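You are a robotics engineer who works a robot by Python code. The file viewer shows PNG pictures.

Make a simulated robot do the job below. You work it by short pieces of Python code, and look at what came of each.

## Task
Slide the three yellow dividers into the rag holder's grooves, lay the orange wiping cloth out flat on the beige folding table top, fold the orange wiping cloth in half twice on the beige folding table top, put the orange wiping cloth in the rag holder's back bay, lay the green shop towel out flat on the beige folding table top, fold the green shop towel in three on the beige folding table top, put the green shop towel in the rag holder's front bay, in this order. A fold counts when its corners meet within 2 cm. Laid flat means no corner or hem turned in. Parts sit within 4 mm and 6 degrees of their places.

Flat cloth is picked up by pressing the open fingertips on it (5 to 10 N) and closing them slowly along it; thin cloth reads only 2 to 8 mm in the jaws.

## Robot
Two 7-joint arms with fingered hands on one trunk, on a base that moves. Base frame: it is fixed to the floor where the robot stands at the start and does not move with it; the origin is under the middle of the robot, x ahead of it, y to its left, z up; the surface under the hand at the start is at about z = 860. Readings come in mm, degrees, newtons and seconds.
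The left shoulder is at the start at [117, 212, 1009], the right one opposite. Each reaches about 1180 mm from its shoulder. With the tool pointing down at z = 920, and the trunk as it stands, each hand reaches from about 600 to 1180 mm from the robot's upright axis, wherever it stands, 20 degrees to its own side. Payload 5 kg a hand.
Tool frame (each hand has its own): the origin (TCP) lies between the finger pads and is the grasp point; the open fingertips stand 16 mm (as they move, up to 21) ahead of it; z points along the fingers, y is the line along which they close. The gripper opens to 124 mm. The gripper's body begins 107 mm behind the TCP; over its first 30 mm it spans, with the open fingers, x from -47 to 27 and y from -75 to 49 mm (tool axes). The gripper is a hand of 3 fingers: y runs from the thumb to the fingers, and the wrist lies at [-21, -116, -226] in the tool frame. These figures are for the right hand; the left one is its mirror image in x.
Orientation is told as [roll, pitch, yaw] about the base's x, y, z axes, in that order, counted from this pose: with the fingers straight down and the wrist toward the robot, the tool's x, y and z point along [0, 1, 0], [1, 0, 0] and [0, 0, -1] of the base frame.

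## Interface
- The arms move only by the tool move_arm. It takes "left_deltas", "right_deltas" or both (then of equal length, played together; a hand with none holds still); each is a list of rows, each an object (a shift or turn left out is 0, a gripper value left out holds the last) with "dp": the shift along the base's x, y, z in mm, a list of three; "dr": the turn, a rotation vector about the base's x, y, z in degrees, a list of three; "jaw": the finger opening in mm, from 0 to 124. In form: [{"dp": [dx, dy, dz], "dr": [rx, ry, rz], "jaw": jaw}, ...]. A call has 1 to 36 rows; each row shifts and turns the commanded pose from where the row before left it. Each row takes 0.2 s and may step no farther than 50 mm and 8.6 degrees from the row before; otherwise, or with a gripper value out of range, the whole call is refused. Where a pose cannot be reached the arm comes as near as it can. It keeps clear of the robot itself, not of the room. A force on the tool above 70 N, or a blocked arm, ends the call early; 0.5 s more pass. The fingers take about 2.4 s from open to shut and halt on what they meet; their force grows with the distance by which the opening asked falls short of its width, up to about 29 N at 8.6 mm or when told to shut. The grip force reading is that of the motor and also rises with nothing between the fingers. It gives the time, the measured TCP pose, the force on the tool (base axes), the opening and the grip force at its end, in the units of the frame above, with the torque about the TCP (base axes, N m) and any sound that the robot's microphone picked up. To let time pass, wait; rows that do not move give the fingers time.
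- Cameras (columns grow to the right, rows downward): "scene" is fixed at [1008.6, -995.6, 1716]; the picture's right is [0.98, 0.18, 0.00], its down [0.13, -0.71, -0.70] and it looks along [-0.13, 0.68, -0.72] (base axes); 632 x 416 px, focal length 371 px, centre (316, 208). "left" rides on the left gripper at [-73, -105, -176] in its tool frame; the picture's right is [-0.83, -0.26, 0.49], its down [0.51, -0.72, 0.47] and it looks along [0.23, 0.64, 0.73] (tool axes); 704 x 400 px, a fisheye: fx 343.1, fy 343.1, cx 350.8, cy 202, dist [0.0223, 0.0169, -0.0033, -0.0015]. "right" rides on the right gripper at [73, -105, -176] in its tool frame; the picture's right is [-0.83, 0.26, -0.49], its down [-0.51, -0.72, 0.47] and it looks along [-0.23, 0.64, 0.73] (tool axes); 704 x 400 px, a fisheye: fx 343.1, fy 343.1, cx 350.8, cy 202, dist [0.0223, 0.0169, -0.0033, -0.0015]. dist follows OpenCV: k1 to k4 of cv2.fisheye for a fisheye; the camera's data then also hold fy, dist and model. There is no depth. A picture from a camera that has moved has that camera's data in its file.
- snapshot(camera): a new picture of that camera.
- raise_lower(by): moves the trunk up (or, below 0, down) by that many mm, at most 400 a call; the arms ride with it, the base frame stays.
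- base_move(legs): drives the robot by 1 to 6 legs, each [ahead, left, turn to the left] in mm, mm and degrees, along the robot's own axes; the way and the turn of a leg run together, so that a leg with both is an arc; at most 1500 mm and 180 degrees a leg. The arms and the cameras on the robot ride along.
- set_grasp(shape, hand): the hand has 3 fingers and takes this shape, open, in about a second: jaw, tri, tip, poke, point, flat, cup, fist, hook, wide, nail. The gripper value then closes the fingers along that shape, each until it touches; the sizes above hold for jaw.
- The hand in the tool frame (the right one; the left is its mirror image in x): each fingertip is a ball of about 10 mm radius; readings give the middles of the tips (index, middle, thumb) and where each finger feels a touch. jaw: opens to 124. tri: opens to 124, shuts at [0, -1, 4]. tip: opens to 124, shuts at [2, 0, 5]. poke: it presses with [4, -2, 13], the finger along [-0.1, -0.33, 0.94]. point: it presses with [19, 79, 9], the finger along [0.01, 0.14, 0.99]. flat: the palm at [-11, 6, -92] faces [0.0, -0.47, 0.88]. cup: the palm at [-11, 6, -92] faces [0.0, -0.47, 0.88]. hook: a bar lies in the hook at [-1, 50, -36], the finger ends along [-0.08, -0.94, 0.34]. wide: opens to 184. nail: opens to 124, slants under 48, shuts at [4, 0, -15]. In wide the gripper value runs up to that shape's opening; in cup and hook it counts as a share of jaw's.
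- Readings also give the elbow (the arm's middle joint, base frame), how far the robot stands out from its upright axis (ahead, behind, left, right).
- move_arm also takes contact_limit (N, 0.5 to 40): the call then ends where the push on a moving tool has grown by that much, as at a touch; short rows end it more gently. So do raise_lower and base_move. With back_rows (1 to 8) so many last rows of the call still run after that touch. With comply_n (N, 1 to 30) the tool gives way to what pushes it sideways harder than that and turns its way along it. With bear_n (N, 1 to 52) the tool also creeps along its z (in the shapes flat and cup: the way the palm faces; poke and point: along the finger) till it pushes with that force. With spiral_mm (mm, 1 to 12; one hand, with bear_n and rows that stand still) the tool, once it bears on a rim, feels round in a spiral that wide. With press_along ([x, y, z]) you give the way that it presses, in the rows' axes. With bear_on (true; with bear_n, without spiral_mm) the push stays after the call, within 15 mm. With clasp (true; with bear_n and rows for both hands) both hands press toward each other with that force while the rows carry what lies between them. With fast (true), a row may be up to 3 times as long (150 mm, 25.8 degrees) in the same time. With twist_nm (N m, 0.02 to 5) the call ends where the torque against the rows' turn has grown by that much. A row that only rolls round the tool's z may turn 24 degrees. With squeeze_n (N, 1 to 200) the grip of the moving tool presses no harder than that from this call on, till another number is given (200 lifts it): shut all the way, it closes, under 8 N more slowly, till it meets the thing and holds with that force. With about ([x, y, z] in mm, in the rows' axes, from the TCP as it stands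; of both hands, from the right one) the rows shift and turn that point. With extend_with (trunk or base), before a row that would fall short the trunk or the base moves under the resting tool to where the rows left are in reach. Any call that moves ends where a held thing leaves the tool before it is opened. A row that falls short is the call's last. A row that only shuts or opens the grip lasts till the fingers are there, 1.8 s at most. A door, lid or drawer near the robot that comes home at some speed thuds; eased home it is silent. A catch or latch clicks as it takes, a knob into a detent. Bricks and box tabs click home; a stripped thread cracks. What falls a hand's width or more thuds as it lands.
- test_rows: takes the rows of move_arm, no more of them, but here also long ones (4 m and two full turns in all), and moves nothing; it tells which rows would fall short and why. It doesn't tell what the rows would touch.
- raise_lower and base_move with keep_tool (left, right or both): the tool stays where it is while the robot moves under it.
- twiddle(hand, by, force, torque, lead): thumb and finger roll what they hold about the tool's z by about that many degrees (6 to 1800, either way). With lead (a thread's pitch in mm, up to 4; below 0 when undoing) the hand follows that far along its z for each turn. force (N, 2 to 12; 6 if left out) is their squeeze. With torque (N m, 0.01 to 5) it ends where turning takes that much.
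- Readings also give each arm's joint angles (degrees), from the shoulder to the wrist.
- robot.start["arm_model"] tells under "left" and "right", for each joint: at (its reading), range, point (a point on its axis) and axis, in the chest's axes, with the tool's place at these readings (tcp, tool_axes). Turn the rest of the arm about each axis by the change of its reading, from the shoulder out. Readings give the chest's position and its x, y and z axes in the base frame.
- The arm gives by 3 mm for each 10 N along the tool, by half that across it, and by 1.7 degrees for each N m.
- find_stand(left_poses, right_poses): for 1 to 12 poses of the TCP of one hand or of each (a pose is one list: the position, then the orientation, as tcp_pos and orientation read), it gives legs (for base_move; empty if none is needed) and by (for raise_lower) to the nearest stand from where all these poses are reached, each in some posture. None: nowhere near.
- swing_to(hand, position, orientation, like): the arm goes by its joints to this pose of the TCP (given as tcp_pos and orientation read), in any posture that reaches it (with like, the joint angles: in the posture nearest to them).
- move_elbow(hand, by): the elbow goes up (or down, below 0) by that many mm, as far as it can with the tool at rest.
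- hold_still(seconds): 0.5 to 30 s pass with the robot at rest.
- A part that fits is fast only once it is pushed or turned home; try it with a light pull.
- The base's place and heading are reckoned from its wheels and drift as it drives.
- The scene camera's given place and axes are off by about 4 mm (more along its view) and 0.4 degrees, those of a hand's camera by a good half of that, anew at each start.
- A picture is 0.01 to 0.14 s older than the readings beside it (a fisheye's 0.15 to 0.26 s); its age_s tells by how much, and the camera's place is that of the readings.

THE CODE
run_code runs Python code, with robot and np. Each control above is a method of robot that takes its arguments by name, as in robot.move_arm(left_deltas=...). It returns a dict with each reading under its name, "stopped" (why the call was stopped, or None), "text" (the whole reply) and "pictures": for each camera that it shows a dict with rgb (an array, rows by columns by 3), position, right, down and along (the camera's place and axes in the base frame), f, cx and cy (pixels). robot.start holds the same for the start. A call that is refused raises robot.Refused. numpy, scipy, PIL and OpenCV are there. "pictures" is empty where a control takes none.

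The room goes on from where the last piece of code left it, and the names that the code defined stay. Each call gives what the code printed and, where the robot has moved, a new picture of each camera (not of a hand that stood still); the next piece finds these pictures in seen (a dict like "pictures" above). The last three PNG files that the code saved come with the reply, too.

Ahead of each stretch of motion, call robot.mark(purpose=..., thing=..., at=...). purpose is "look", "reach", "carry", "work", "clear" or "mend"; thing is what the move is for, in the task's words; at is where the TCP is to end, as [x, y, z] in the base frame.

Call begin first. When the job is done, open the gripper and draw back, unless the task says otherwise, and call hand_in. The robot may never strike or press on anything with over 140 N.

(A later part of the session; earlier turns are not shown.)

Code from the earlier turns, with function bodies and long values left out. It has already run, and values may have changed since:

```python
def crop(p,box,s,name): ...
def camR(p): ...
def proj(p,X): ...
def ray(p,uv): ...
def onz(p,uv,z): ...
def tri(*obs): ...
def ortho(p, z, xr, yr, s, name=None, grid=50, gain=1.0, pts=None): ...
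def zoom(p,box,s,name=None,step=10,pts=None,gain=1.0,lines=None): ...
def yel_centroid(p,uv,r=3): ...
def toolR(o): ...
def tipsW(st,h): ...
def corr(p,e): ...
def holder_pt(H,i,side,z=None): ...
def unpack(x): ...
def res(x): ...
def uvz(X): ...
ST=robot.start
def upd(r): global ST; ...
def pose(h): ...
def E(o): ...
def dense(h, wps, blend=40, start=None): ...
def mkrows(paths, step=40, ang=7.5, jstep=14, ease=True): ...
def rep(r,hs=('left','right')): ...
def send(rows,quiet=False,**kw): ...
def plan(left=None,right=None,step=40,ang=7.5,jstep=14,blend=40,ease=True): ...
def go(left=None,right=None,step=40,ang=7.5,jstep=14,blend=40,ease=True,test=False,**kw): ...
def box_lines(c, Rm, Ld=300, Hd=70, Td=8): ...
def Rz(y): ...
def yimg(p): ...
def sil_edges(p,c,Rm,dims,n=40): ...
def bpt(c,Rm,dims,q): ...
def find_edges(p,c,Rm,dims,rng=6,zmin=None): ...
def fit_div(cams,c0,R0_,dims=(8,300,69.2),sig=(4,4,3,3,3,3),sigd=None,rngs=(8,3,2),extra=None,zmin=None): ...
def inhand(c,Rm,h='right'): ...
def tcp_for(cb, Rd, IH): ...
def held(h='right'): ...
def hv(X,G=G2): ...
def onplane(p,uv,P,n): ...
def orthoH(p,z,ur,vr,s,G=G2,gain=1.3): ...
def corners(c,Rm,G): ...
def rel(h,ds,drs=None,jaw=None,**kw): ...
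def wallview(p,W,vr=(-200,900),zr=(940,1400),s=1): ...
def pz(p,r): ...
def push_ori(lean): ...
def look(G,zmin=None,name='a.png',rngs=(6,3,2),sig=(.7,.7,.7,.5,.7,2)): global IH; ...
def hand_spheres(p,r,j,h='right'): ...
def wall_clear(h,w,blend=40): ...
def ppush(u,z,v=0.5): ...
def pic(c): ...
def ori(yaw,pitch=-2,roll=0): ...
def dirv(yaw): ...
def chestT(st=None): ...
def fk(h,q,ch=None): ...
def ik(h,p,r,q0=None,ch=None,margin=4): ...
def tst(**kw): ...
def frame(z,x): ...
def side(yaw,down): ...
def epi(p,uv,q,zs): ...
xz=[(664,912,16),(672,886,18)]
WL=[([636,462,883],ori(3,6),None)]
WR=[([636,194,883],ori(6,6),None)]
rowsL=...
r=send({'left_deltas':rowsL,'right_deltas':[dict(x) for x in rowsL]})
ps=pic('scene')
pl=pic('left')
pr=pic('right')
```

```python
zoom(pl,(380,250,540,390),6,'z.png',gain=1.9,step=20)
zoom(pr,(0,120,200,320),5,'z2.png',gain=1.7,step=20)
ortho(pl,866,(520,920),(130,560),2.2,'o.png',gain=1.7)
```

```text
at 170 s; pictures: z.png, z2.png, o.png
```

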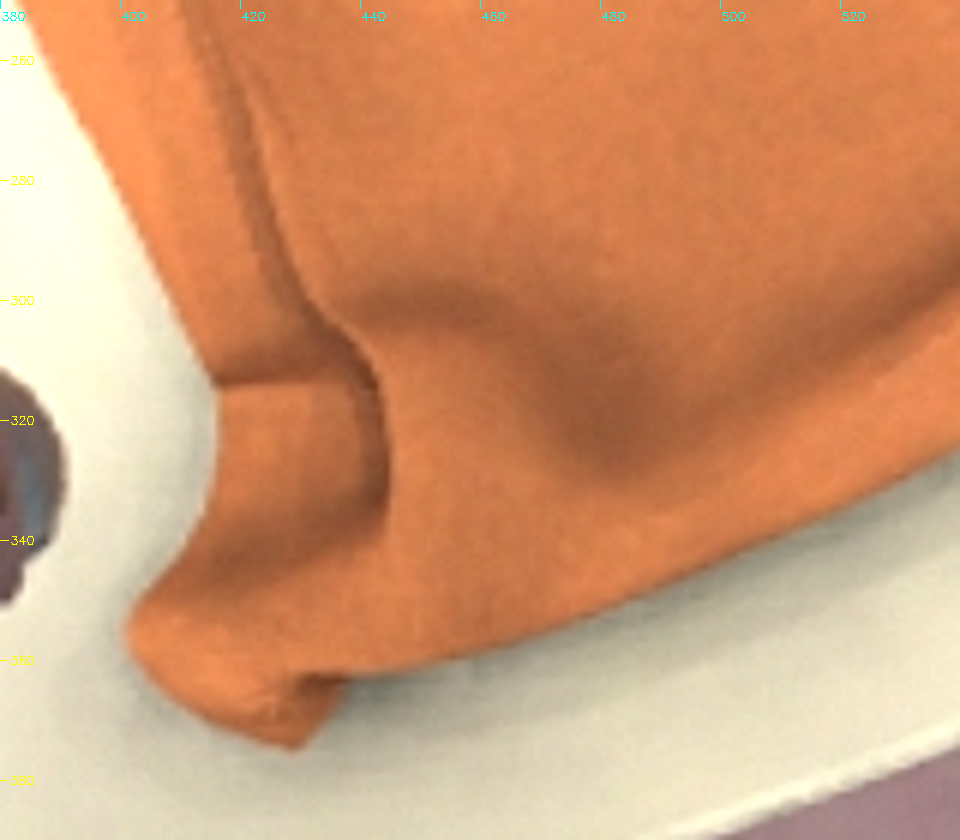

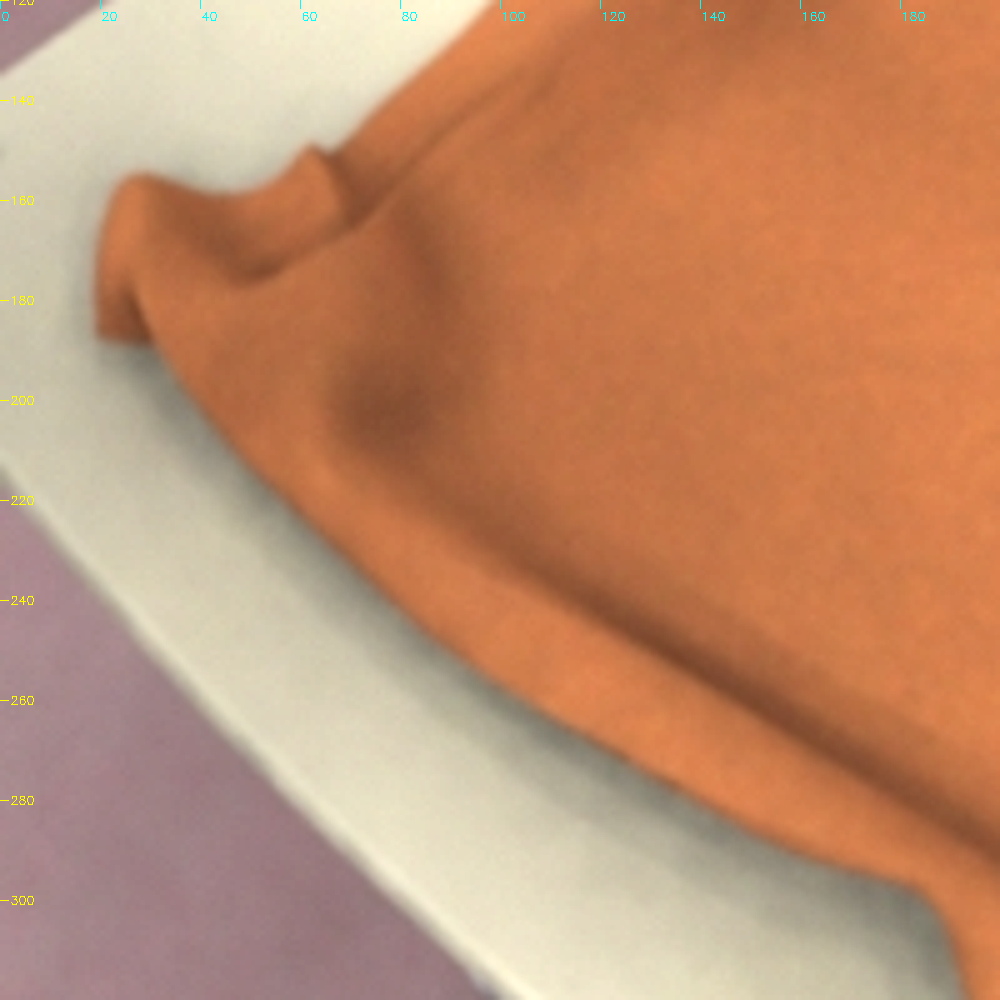

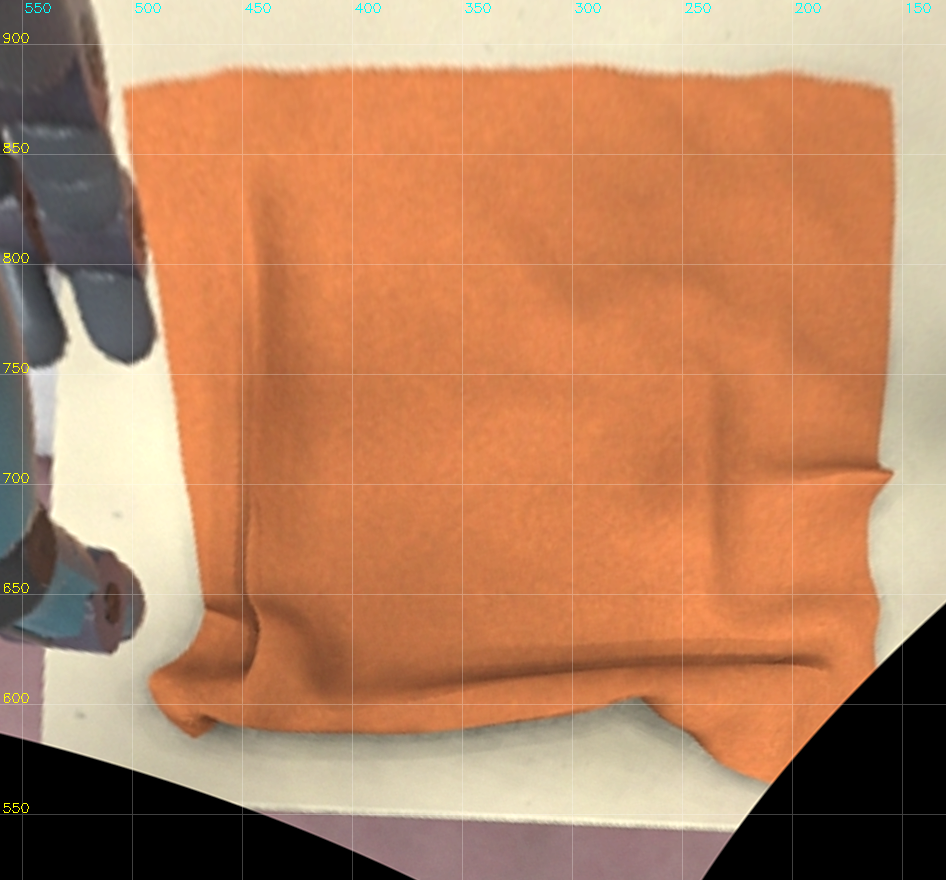

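```python
WL=[([800,468,950],ori(0,-2),32),([842,470,905],ori(0,-2),30),([842,470,881],ori(0,-2),30)]
WR=[([800,184,950],ori(0,-2),32),([842,181,905],ori(0,-2),30),([842,181,881],ori(0,-2),30)]
r=tst(left=WL,right=WR,step=40,blend=25); print(r['text'])
if 'every row' in r['text']:
    robot.mark(purpose='reach',thing='orange wiping cloth',at=[842,470,878])
    r=go(left=WL,right=WR,step=40,blend=25)
    ps=pic('scene'); pl=pic('left'); pr=pic('right')
    print(tipsW(ST,'left'),tipsW(ST,'right'))
```

```text
8 rows: every row is in reach
every row is in reach
left fingertips at the last pose, as now bent (base frame): [[881.0, 460.0, 878.0], [881.0, 485.0, 879.0], [808.0, 469.0, 877.0]]
right fingertips at the last pose, as now bent (base frame): [[880.0, 190.0, 878.0], [880.0, 165.0, 878.0], [807.0, 181.0, 877.0]]
left [843.4, 469.5, 881.7] [0.1, -1.8, -0.2] F [-0.3, -0.3, 1.1] T [0.0, -0.01, -0.01] w 30.3 g 0.1
right [843.6, 182.6, 882.1] [0.1, -2.1, 0.2] F [0.3, -0.1, 0.4] T [0.04, -0.02, 0.01] w 32.0 g 0.0
  | left joints allow a turn about the tool's z of: [20.0, -170.0] / right joints allow a turn about the tool's z of: [130.0, -40.0]
[[867.41 460.02 877.54]
 [867.17 485.32 878.57]
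 [818.4  469.59 878.01]] [[868.92 191.4  878.34]
 [868.42 166.49 878.18]
 [817.32 181.61 878.53]]
at 172 s; pictures: scene, right, left
```

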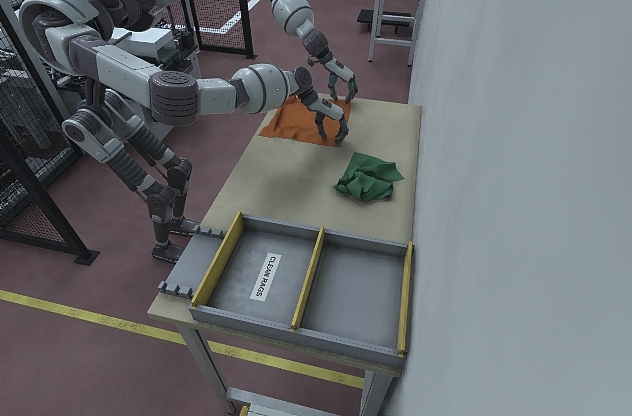

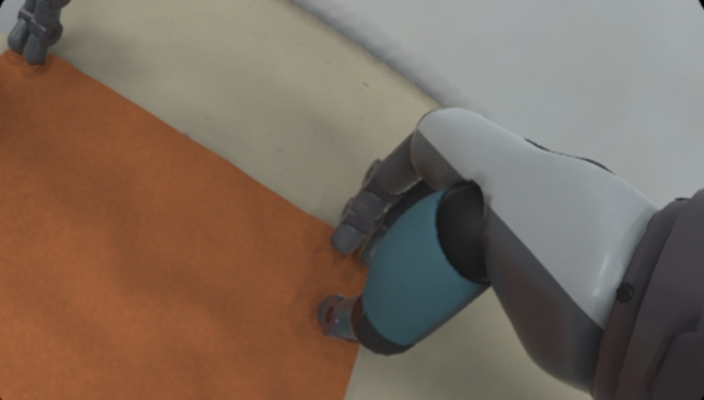

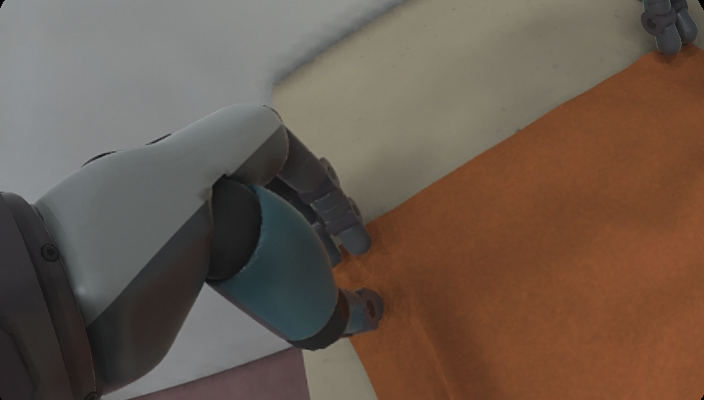

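```python
robot.mark(purpose='work',thing='orange wiping cloth',at=[965,470,875])
dx=[0,0,0,4,8,12,14,14,14,14,14,12,8,4]
rows=[{'dp':[d,0,(-2 if i<2 else 0)]} for i,d in enumerate(dx)]
r=send({'left_deltas':rows,'right_deltas':[dict(x) for x in rows]},bear_n=4)
ps=pic('scene'); pl=pic('left'); pr=pic('right')
ortho(ps,863,(520,1080),(80,580),1.7,'o.png',gain=1.3)
```

```text
left [961.0, 470.6, 877.6] [0.1, -1.6, -0.2] F [-1.2, -0.3, 3.7] T [0.01, 0.12, 0.01] w 28.3 g 0.1
right [961.2, 183.4, 877.4] [0.2, -1.9, 0.0] F [-0.6, 0.0, 3.2] T [-0.03, 0.07, -0.01] w 31.1 g 0.1
  | left joints allow a turn about the tool's z of: [60.0, -90.0] / right joints allow a turn about the tool's z of: [70.0, -30.0]
at 176 s; pictures: scene, right, left, o.png
```

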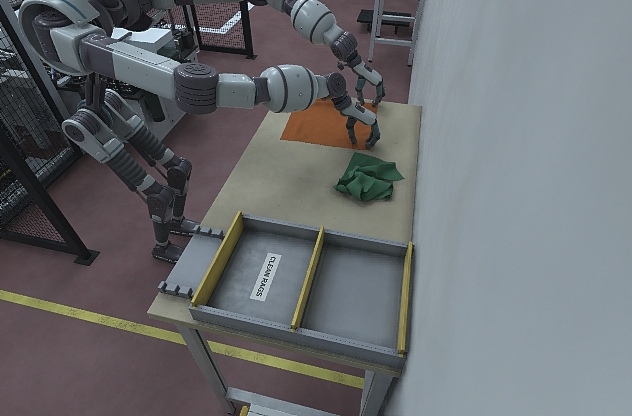

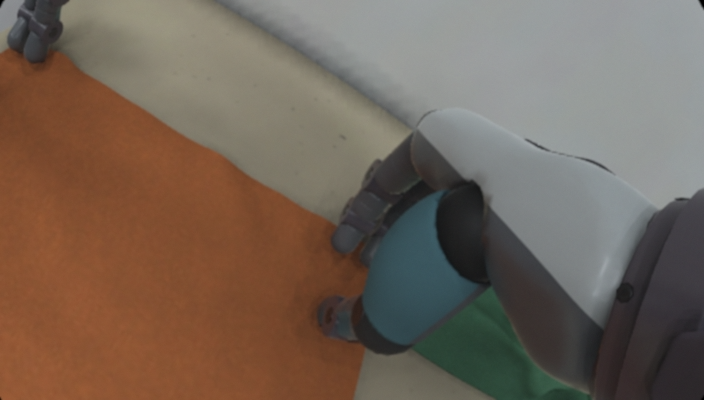

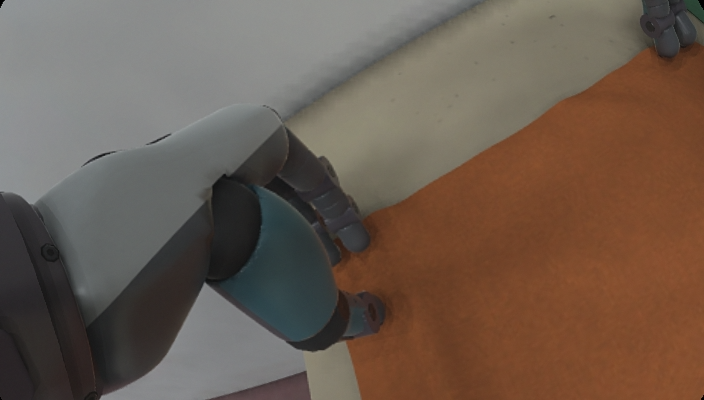

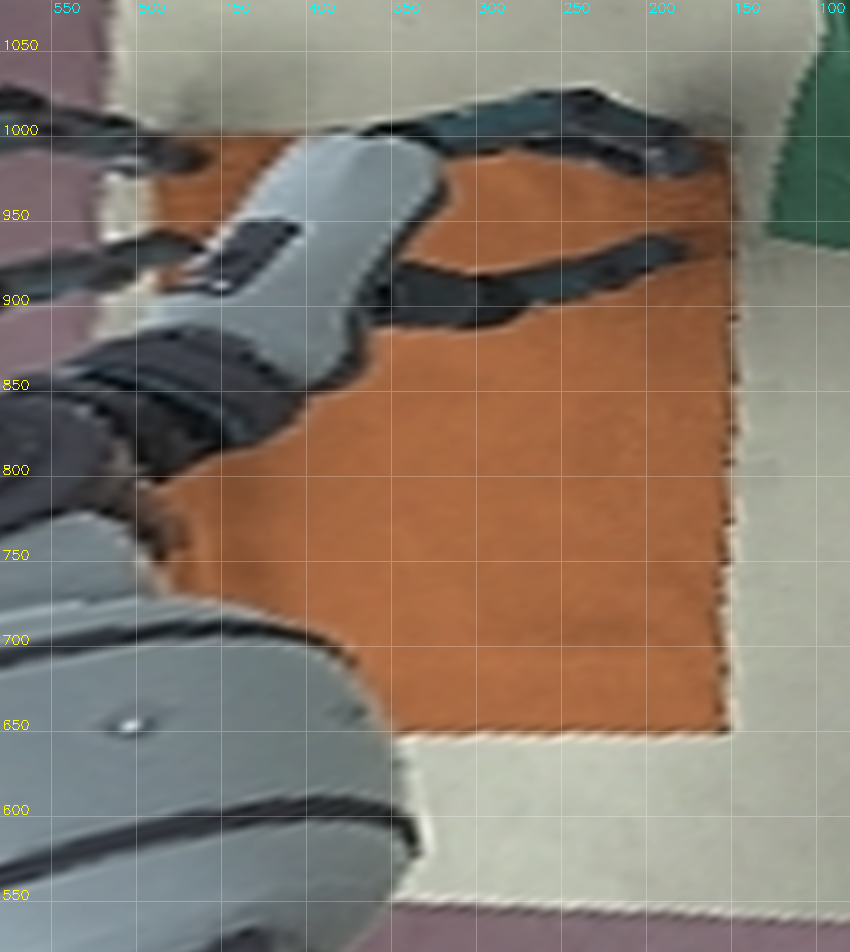

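```python
WL=[([955,470,915],ori(0,-2),32),([800,468,985],ori(0,-2),40),([690,466,985],ori(0,-2),42)]
WR=[([955,183,915],ori(0,-2),32),([800,183,985],ori(0,-2),40),([690,183,985],ori(0,-2),42)]
r=tst(left=WL,right=WR,step=40,blend=25)
if 'every row' in r['text']:
    robot.mark(purpose='reach',thing='orange wiping cloth',at=[690,466,985])
    r=go(left=WL,right=WR,step=40,blend=25)
    ps=pic('scene'); pl=pic('left'); pr=pic('right')
    ortho(ps,863,(560,1060),(80,580),1.7,'o.png',gain=1.3)
    ortho(pl,863,(560,1060),(80,580),1.7,'o2.png',gain=1.6)
```

```text
10 rows: every row is in reach
left [693.1, 466.8, 983.0] [0.2, -2.5, 0.4] F [0.4, -0.2, 0.5] T [-0.05, -0.02, -0.02] w 43.0 g 0.1
right [691.4, 181.0, 986.5] [-0.2, -2.5, -0.1] F [0.7, -0.4, 0.0] T [-0.01, 0.04, 0.01] w 41.3 g 0.0
  | left joints allow a turn about the tool's z of: [220.0, -110.0] / right joints allow a turn about the tool's z of: [290.0, -50.0]
at 178 s; pictures: scene, right, left, o.png, o2.png
```

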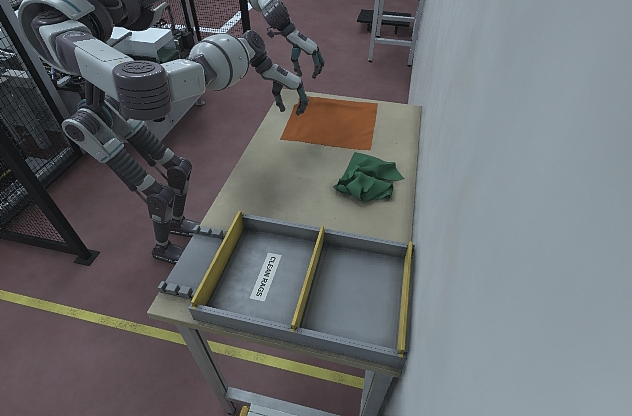

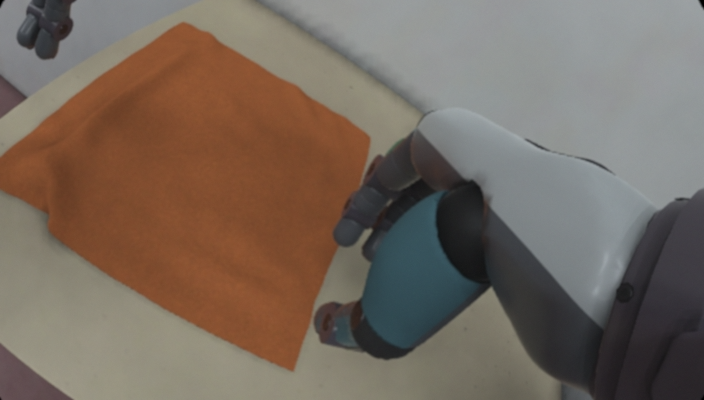

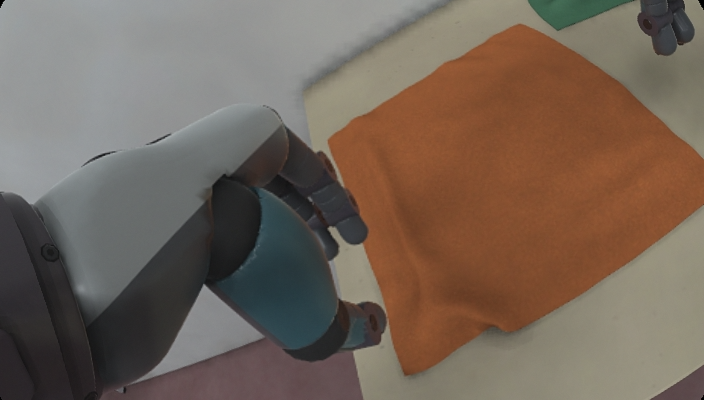

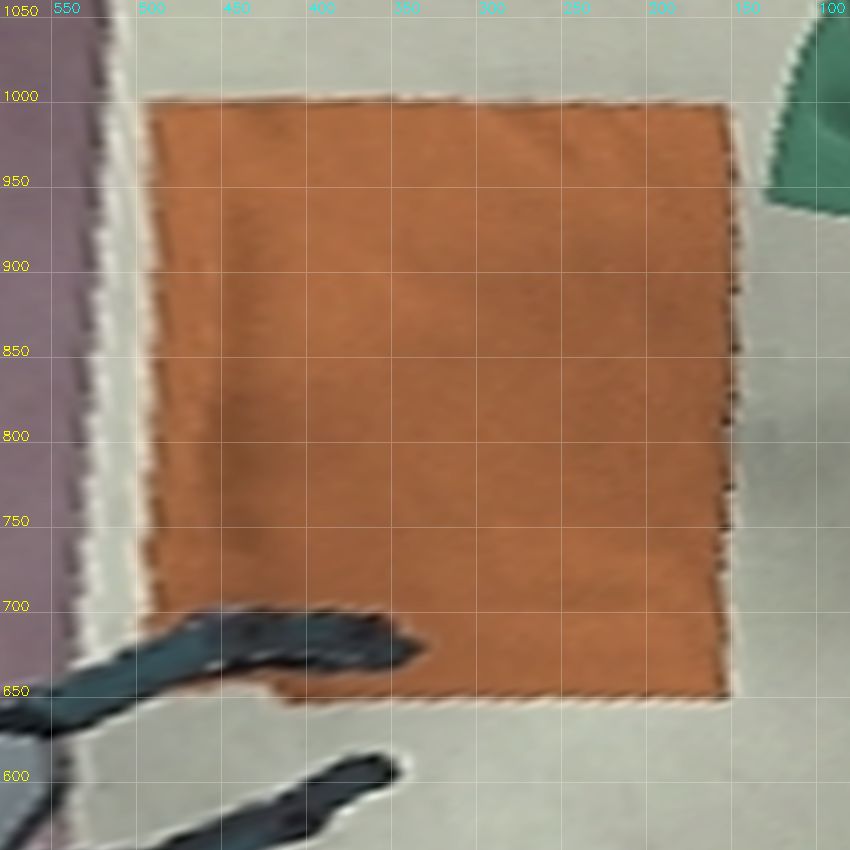

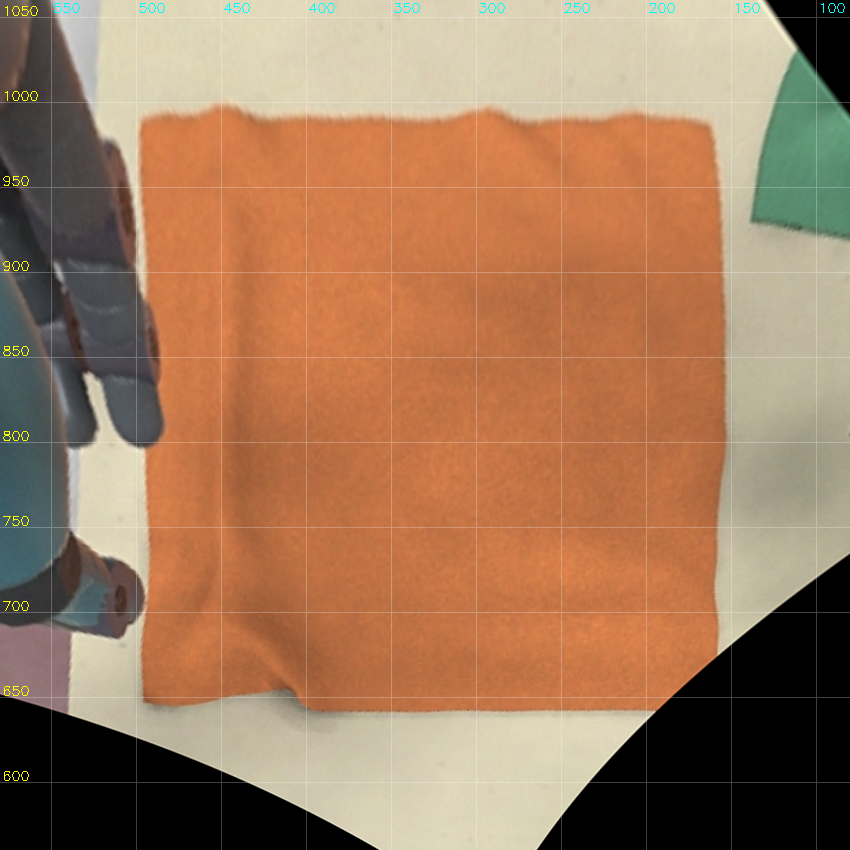

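```python
zoom(pl,(390,270,550,390),6,'z.png',gain=1.9,step=20)
zoom(pr,(0,130,140,270),6,'z2.png',gain=1.7,step=20)
ortho(pr,863,(560,1060),(80,580),1.7,'o2.png',gain=1.6)
print(tri((pl,(493,326)),(pr,(48,213))))
print('D',tri((pl,(328.5,140)),(pr,(184,21)),(ps,(378,103))))
print('C',tri((pl,(521,24)),(pr,(371,139)),(ps,(370.5,150.5))))
print('B',tri((pr,(294,372)),(ps,(279.5,139))))
for nm,p,uv in (('A',pl,(404,376)),('D',pl,(328.5,140)),('C',pl,(521,24)),('B',pr,(294,372)),('C',pr,(371,139)),('D',pr,(184,21))):
    print(nm,p['cam'],onz(p,uv,863))
```

```text
(array([654.98, 408.72, 871.57]), [3.0, 2.8])
D (array([1000.53,  498.47,  859.57]), [3.1, 1.8, 0.5])
C (array([997.32, 155.59, 857.34]), [2.0, 1.2, 0.4])
B (array([645.91, 155.07, 863.6 ]), [0.1, 0.0])
A left [647.24 496.23 863.  ]
D left [987.84 495.4  863.  ]
C left [984.34 161.95 863.  ]
B right [646.15 154.9  863.  ]
C right [992.16 156.36 863.  ]
D right [1000.21  496.83  863.  ]
at 178 s; pictures: z.png, z2.png, o2.png
```

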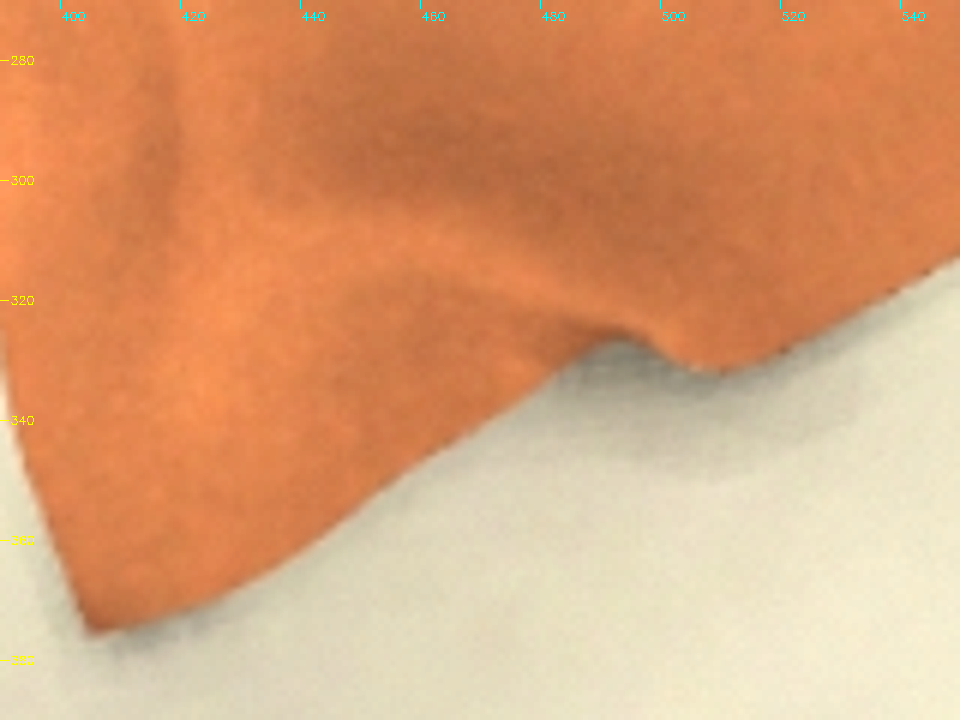

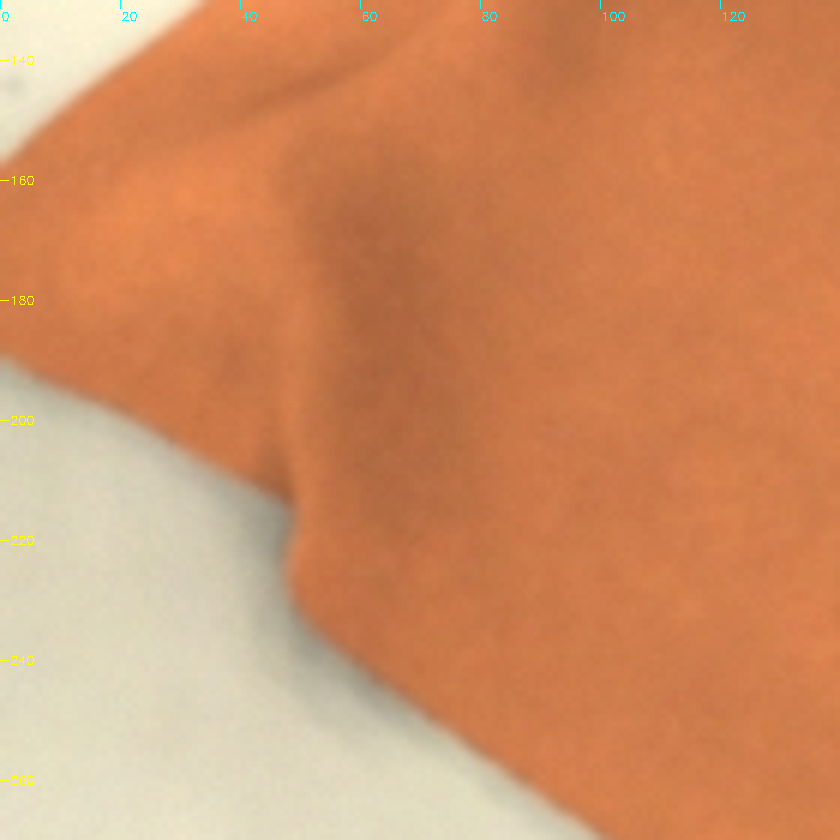

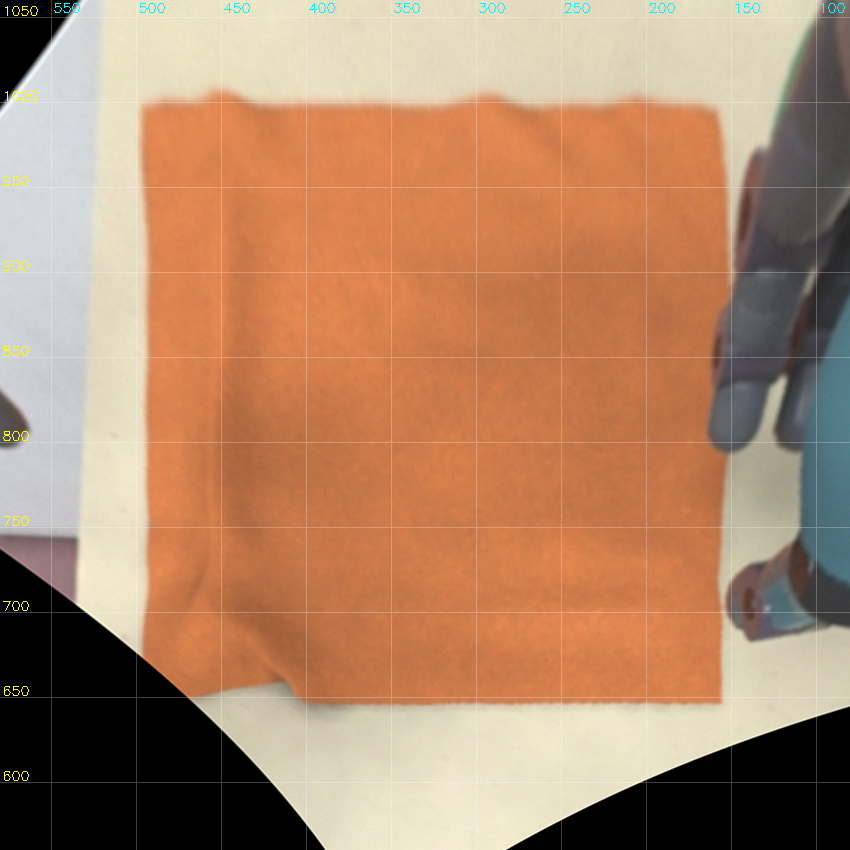

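```python
WL=[([685,471,915],ori(0,-2),40),([685,471,883],ori(0,-2),40)]
WR=[([684,180,915],ori(0,-2),40),([684,180,883],ori(0,-2),40)]
robot.mark(purpose='reach',thing='orange wiping cloth',at=[685,471,878])
r=go(left=WL,right=WR,step=30,blend=15)
ps=pic('scene'); pl=pic('left'); pr=pic('right')
print(tipsW(ST,'left'),tipsW(ST,'right'))
ortho(pl,863,(600,780),(380,540),4,'o.png',gain=1.8,grid=20,pts=tipsW(ST,'left'))
ortho(pr,863,(600,780),(110,270),4,'o2.png',gain=1.6,grid=20,pts=tipsW(ST,'right'))
```

```text
left [682.7, 470.3, 882.6] [-0.3, -1.7, -0.3] F [-0.5, -0.5, -0.8] T [0.01, -0.02, -0.01] w 41.2 g 0.0
right [682.6, 180.2, 881.4] [0.1, -1.8, 0.0] F [-0.5, -0.3, -0.4] T [-0.02, -0.01, 0.01] w 40.7 g 0.0
  | left joints allow a turn about the tool's z of: [30.0, -120.0] / right joints allow a turn about the tool's z of: [290.0, -60.0]
[[713.09 461.52 878.65]
 [711.64 486.72 877.97]
 [651.68 469.75 879.28]] [[713.43 189.41 877.68]
 [711.95 163.91 877.09]
 [651.85 180.61 876.03]]
at 180 s; pictures: scene, right, left, o.png, o2.png
```

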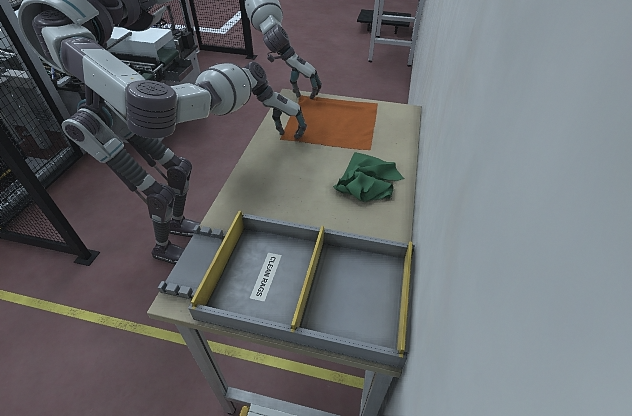

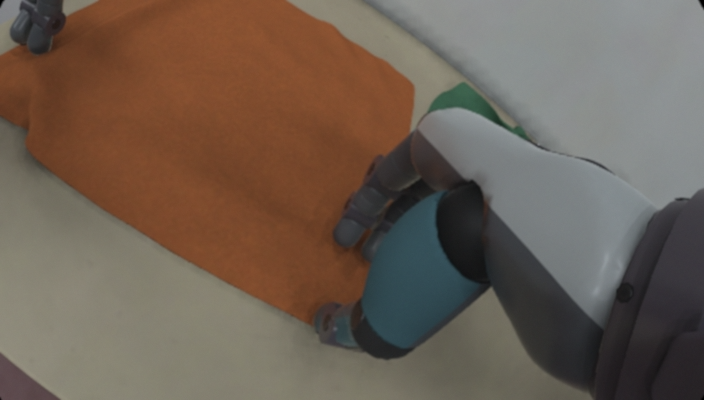

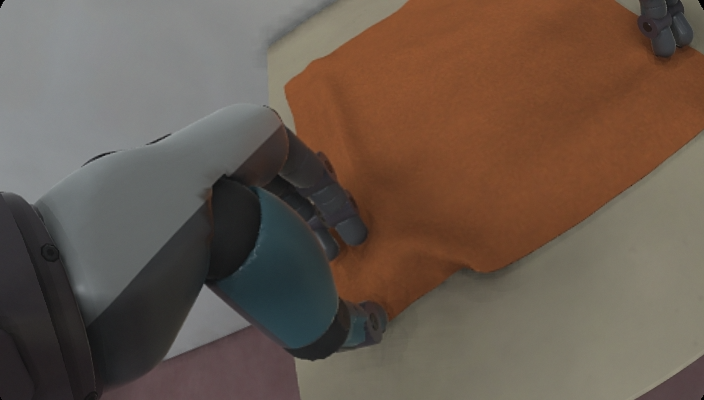

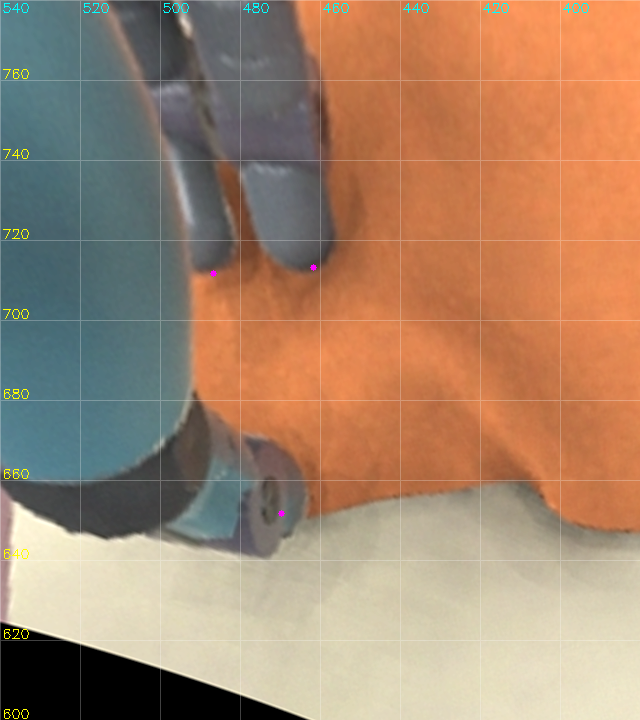

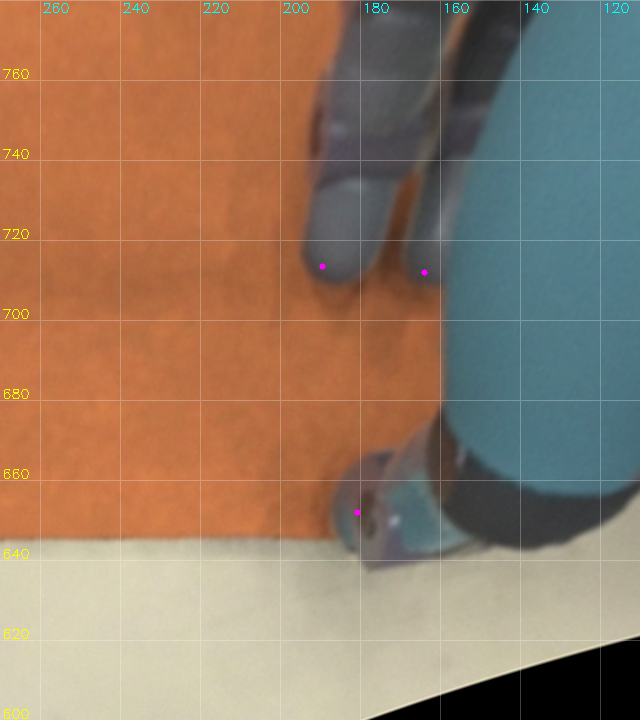

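```python
robot.mark(purpose='work',thing='orange wiping cloth',at=[686,474,877])
jw=[40,40,40,36,31,26,21,16,11,6,0,0]
dl=[[4,0,-2],[0,0,-2],[0,0,0],[0,2,0],[0,2,0]]+[[0,0,0]]*7
dr_=[[1,0,-2],[0,0,-1],[0,0,0],[0,-1,0],[0,-1,0]]+[[0,0,0]]*7
r=send({'left_deltas':[{'dp':d,'jaw':j} for d,j in zip(dl,jw)],'right_deltas':[{'dp':d,'jaw':j} for d,j in zip(dr_,jw)]},bear_n=6,squeeze_n=16)
ps=pic('scene'); pl=pic('left'); pr=pic('right')
zoom(ps,(265,80,385,160),8,'z.png',gain=1.5)
```

```text
left [686.1, 472.2, 875.7] [-0.4, -1.9, -0.1] F [0.3, 0.0, 6.5] T [-0.04, 0.04, 0.02] w 7.1 g 15.4
right [682.3, 178.9, 875.1] [0.2, -2.1, 0.0] F [1.1, 1.2, 6.2] T [0.02, -0.01, -0.02] w 7.3 g 15.9
  | left joints allow a turn about the tool's z of: [30.0, -120.0] / right joints allow a turn about the tool's z of: [290.0, -60.0]
at 184 s; pictures: scene, right, left, z.png
```

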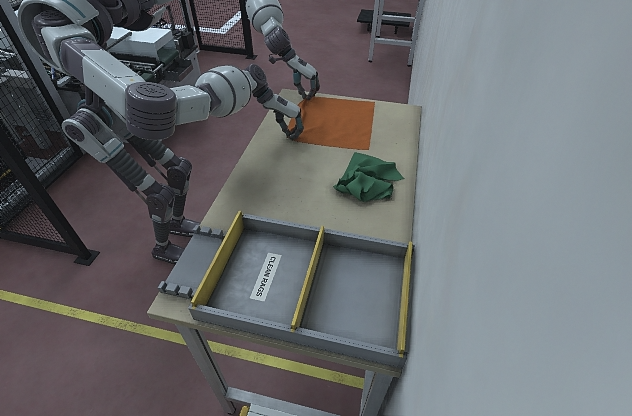

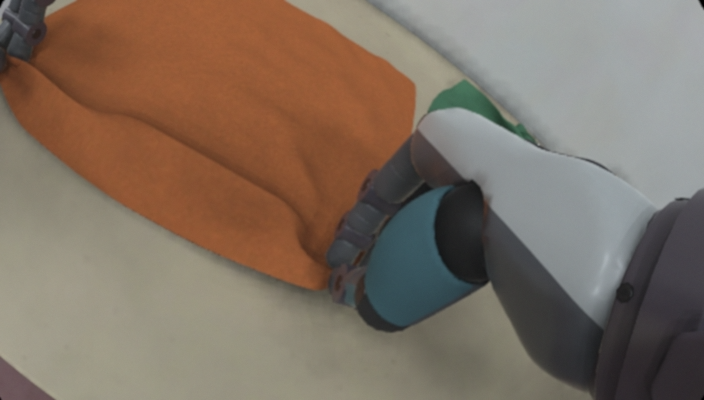

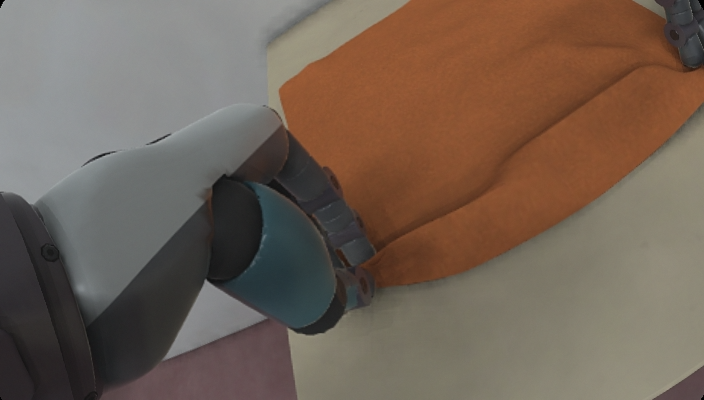

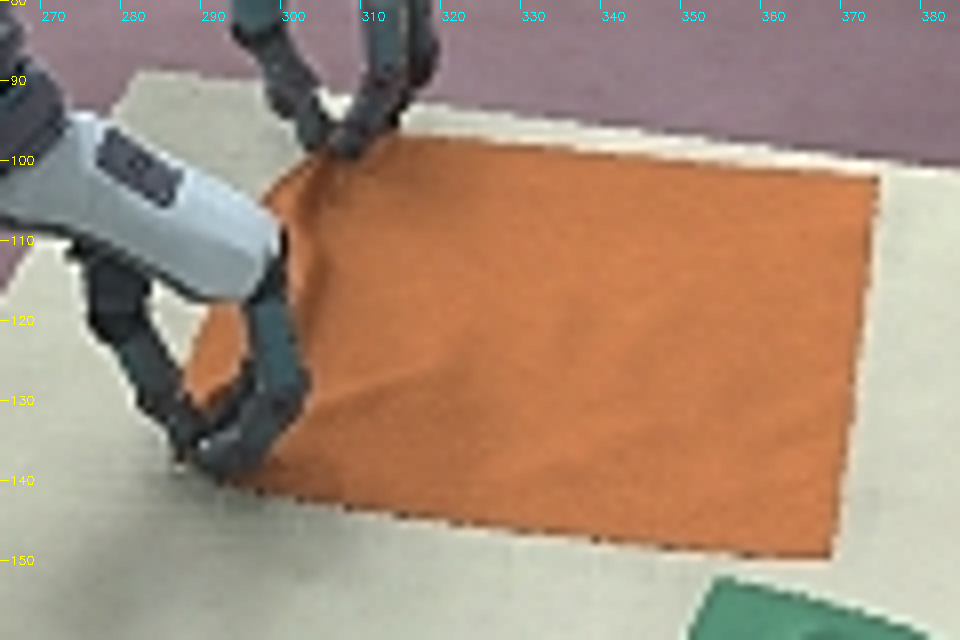

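```python
Dn=onz(ps,(375.0,102.2),863); Cn=onz(ps,(369.0,149.7),863); print(Dn,Cn)
xz=[(692,895,-2),(740,945,0),(810,985,4),(880,935,10),(905,912,14)]
WL=[([x+2,472,z],ori(0,p),None) for x,z,p in xz]
WR=[([x-1,179,z],ori(0,p),None) for x,z,p in xz]
r=tst(left=WL,right=WR,step=22,blend=30)
if 'every row' in r['text']:
    robot.mark(purpose='work',thing='orange wiping cloth',at=[907,472,912])
    r=go(left=WL,right=WR,step=22,blend=30)
    ps=pic('scene'); pl=pic('left'); pr=pic('right')
    zoom(ps,(290,70,400,160),9,'z.png',gain=1.5)
```

```text
[987.98 500.77 863.  ] [992.35 153.97 863.  ]
15 rows: every row is in reach
left [905.6, 471.1, 907.2] [-0.3, 14.2, -0.2] F [-0.3, 0.0, -0.3] T [0.0, -0.01, 0.0] w 5.5 g 15.9
right [905.7, 178.1, 908.1] [0.1, 14.3, 0.2] F [-0.8, -0.5, -0.5] T [-0.03, 0.0, -0.01] w 3.2 g 15.9
  | left joints allow a turn about the tool's z of: [60.0, -90.0] / right joints allow a turn about the tool's z of: [70.0, -20.0]
at 188 s; pictures: scene, right, left, z.png
```

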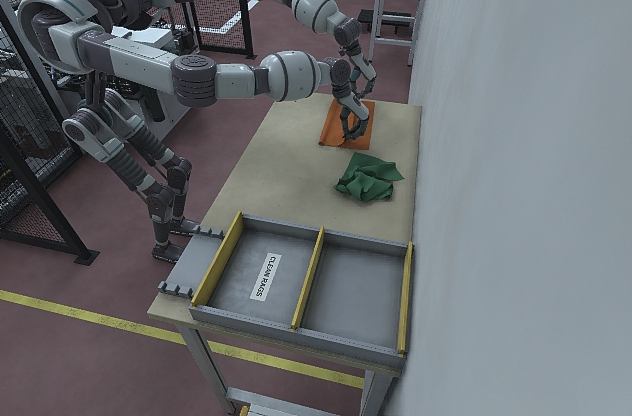

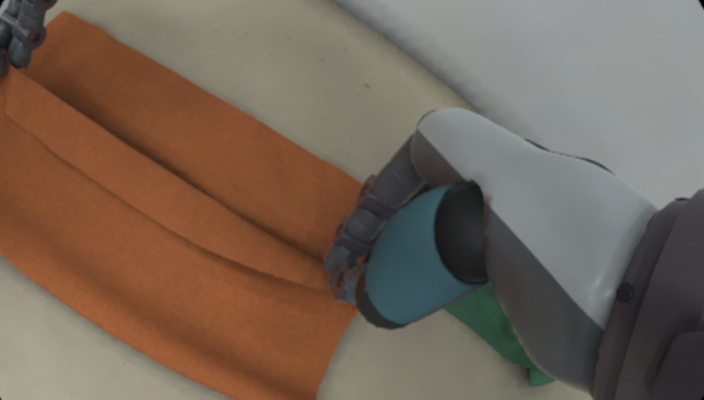

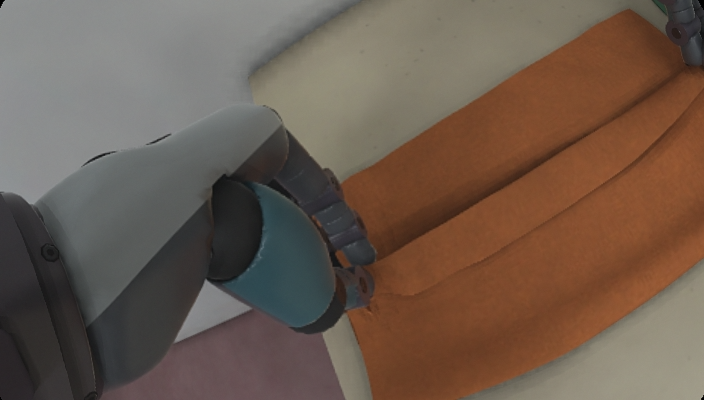

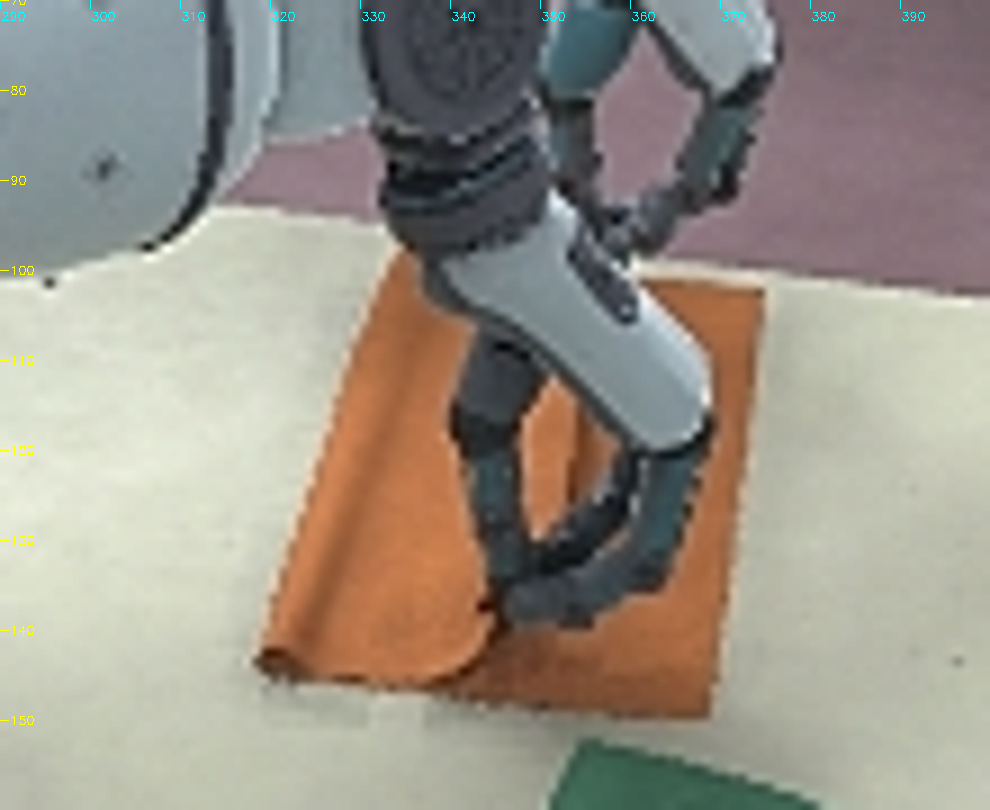

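```python
print('fold R',onz(ps,(318.3,143.7),869),'fold L',onz(ps,(333,99),871))
print('far',onz(ps,(375.0,102.2),863),onz(ps,(369.0,149.7),863))
ortho(pl,868,(760,1040),(130,540),2.4,'o.png',gain=1.8,grid=20)
ortho(pr,868,(760,1040),(130,540),2.4,'o2.png',gain=1.6,grid=20)
zoom(pr,(0,30,380,330),3,'z.png',gain=1.6,step=20)
```

```text
fold R [800.13 146.57 869.  ] fold L [804.55 478.36 871.  ]
far [987.98 500.77 863.  ] [992.35 153.97 863.  ]
at 188 s; pictures: o.png, o2.png, z.png
```

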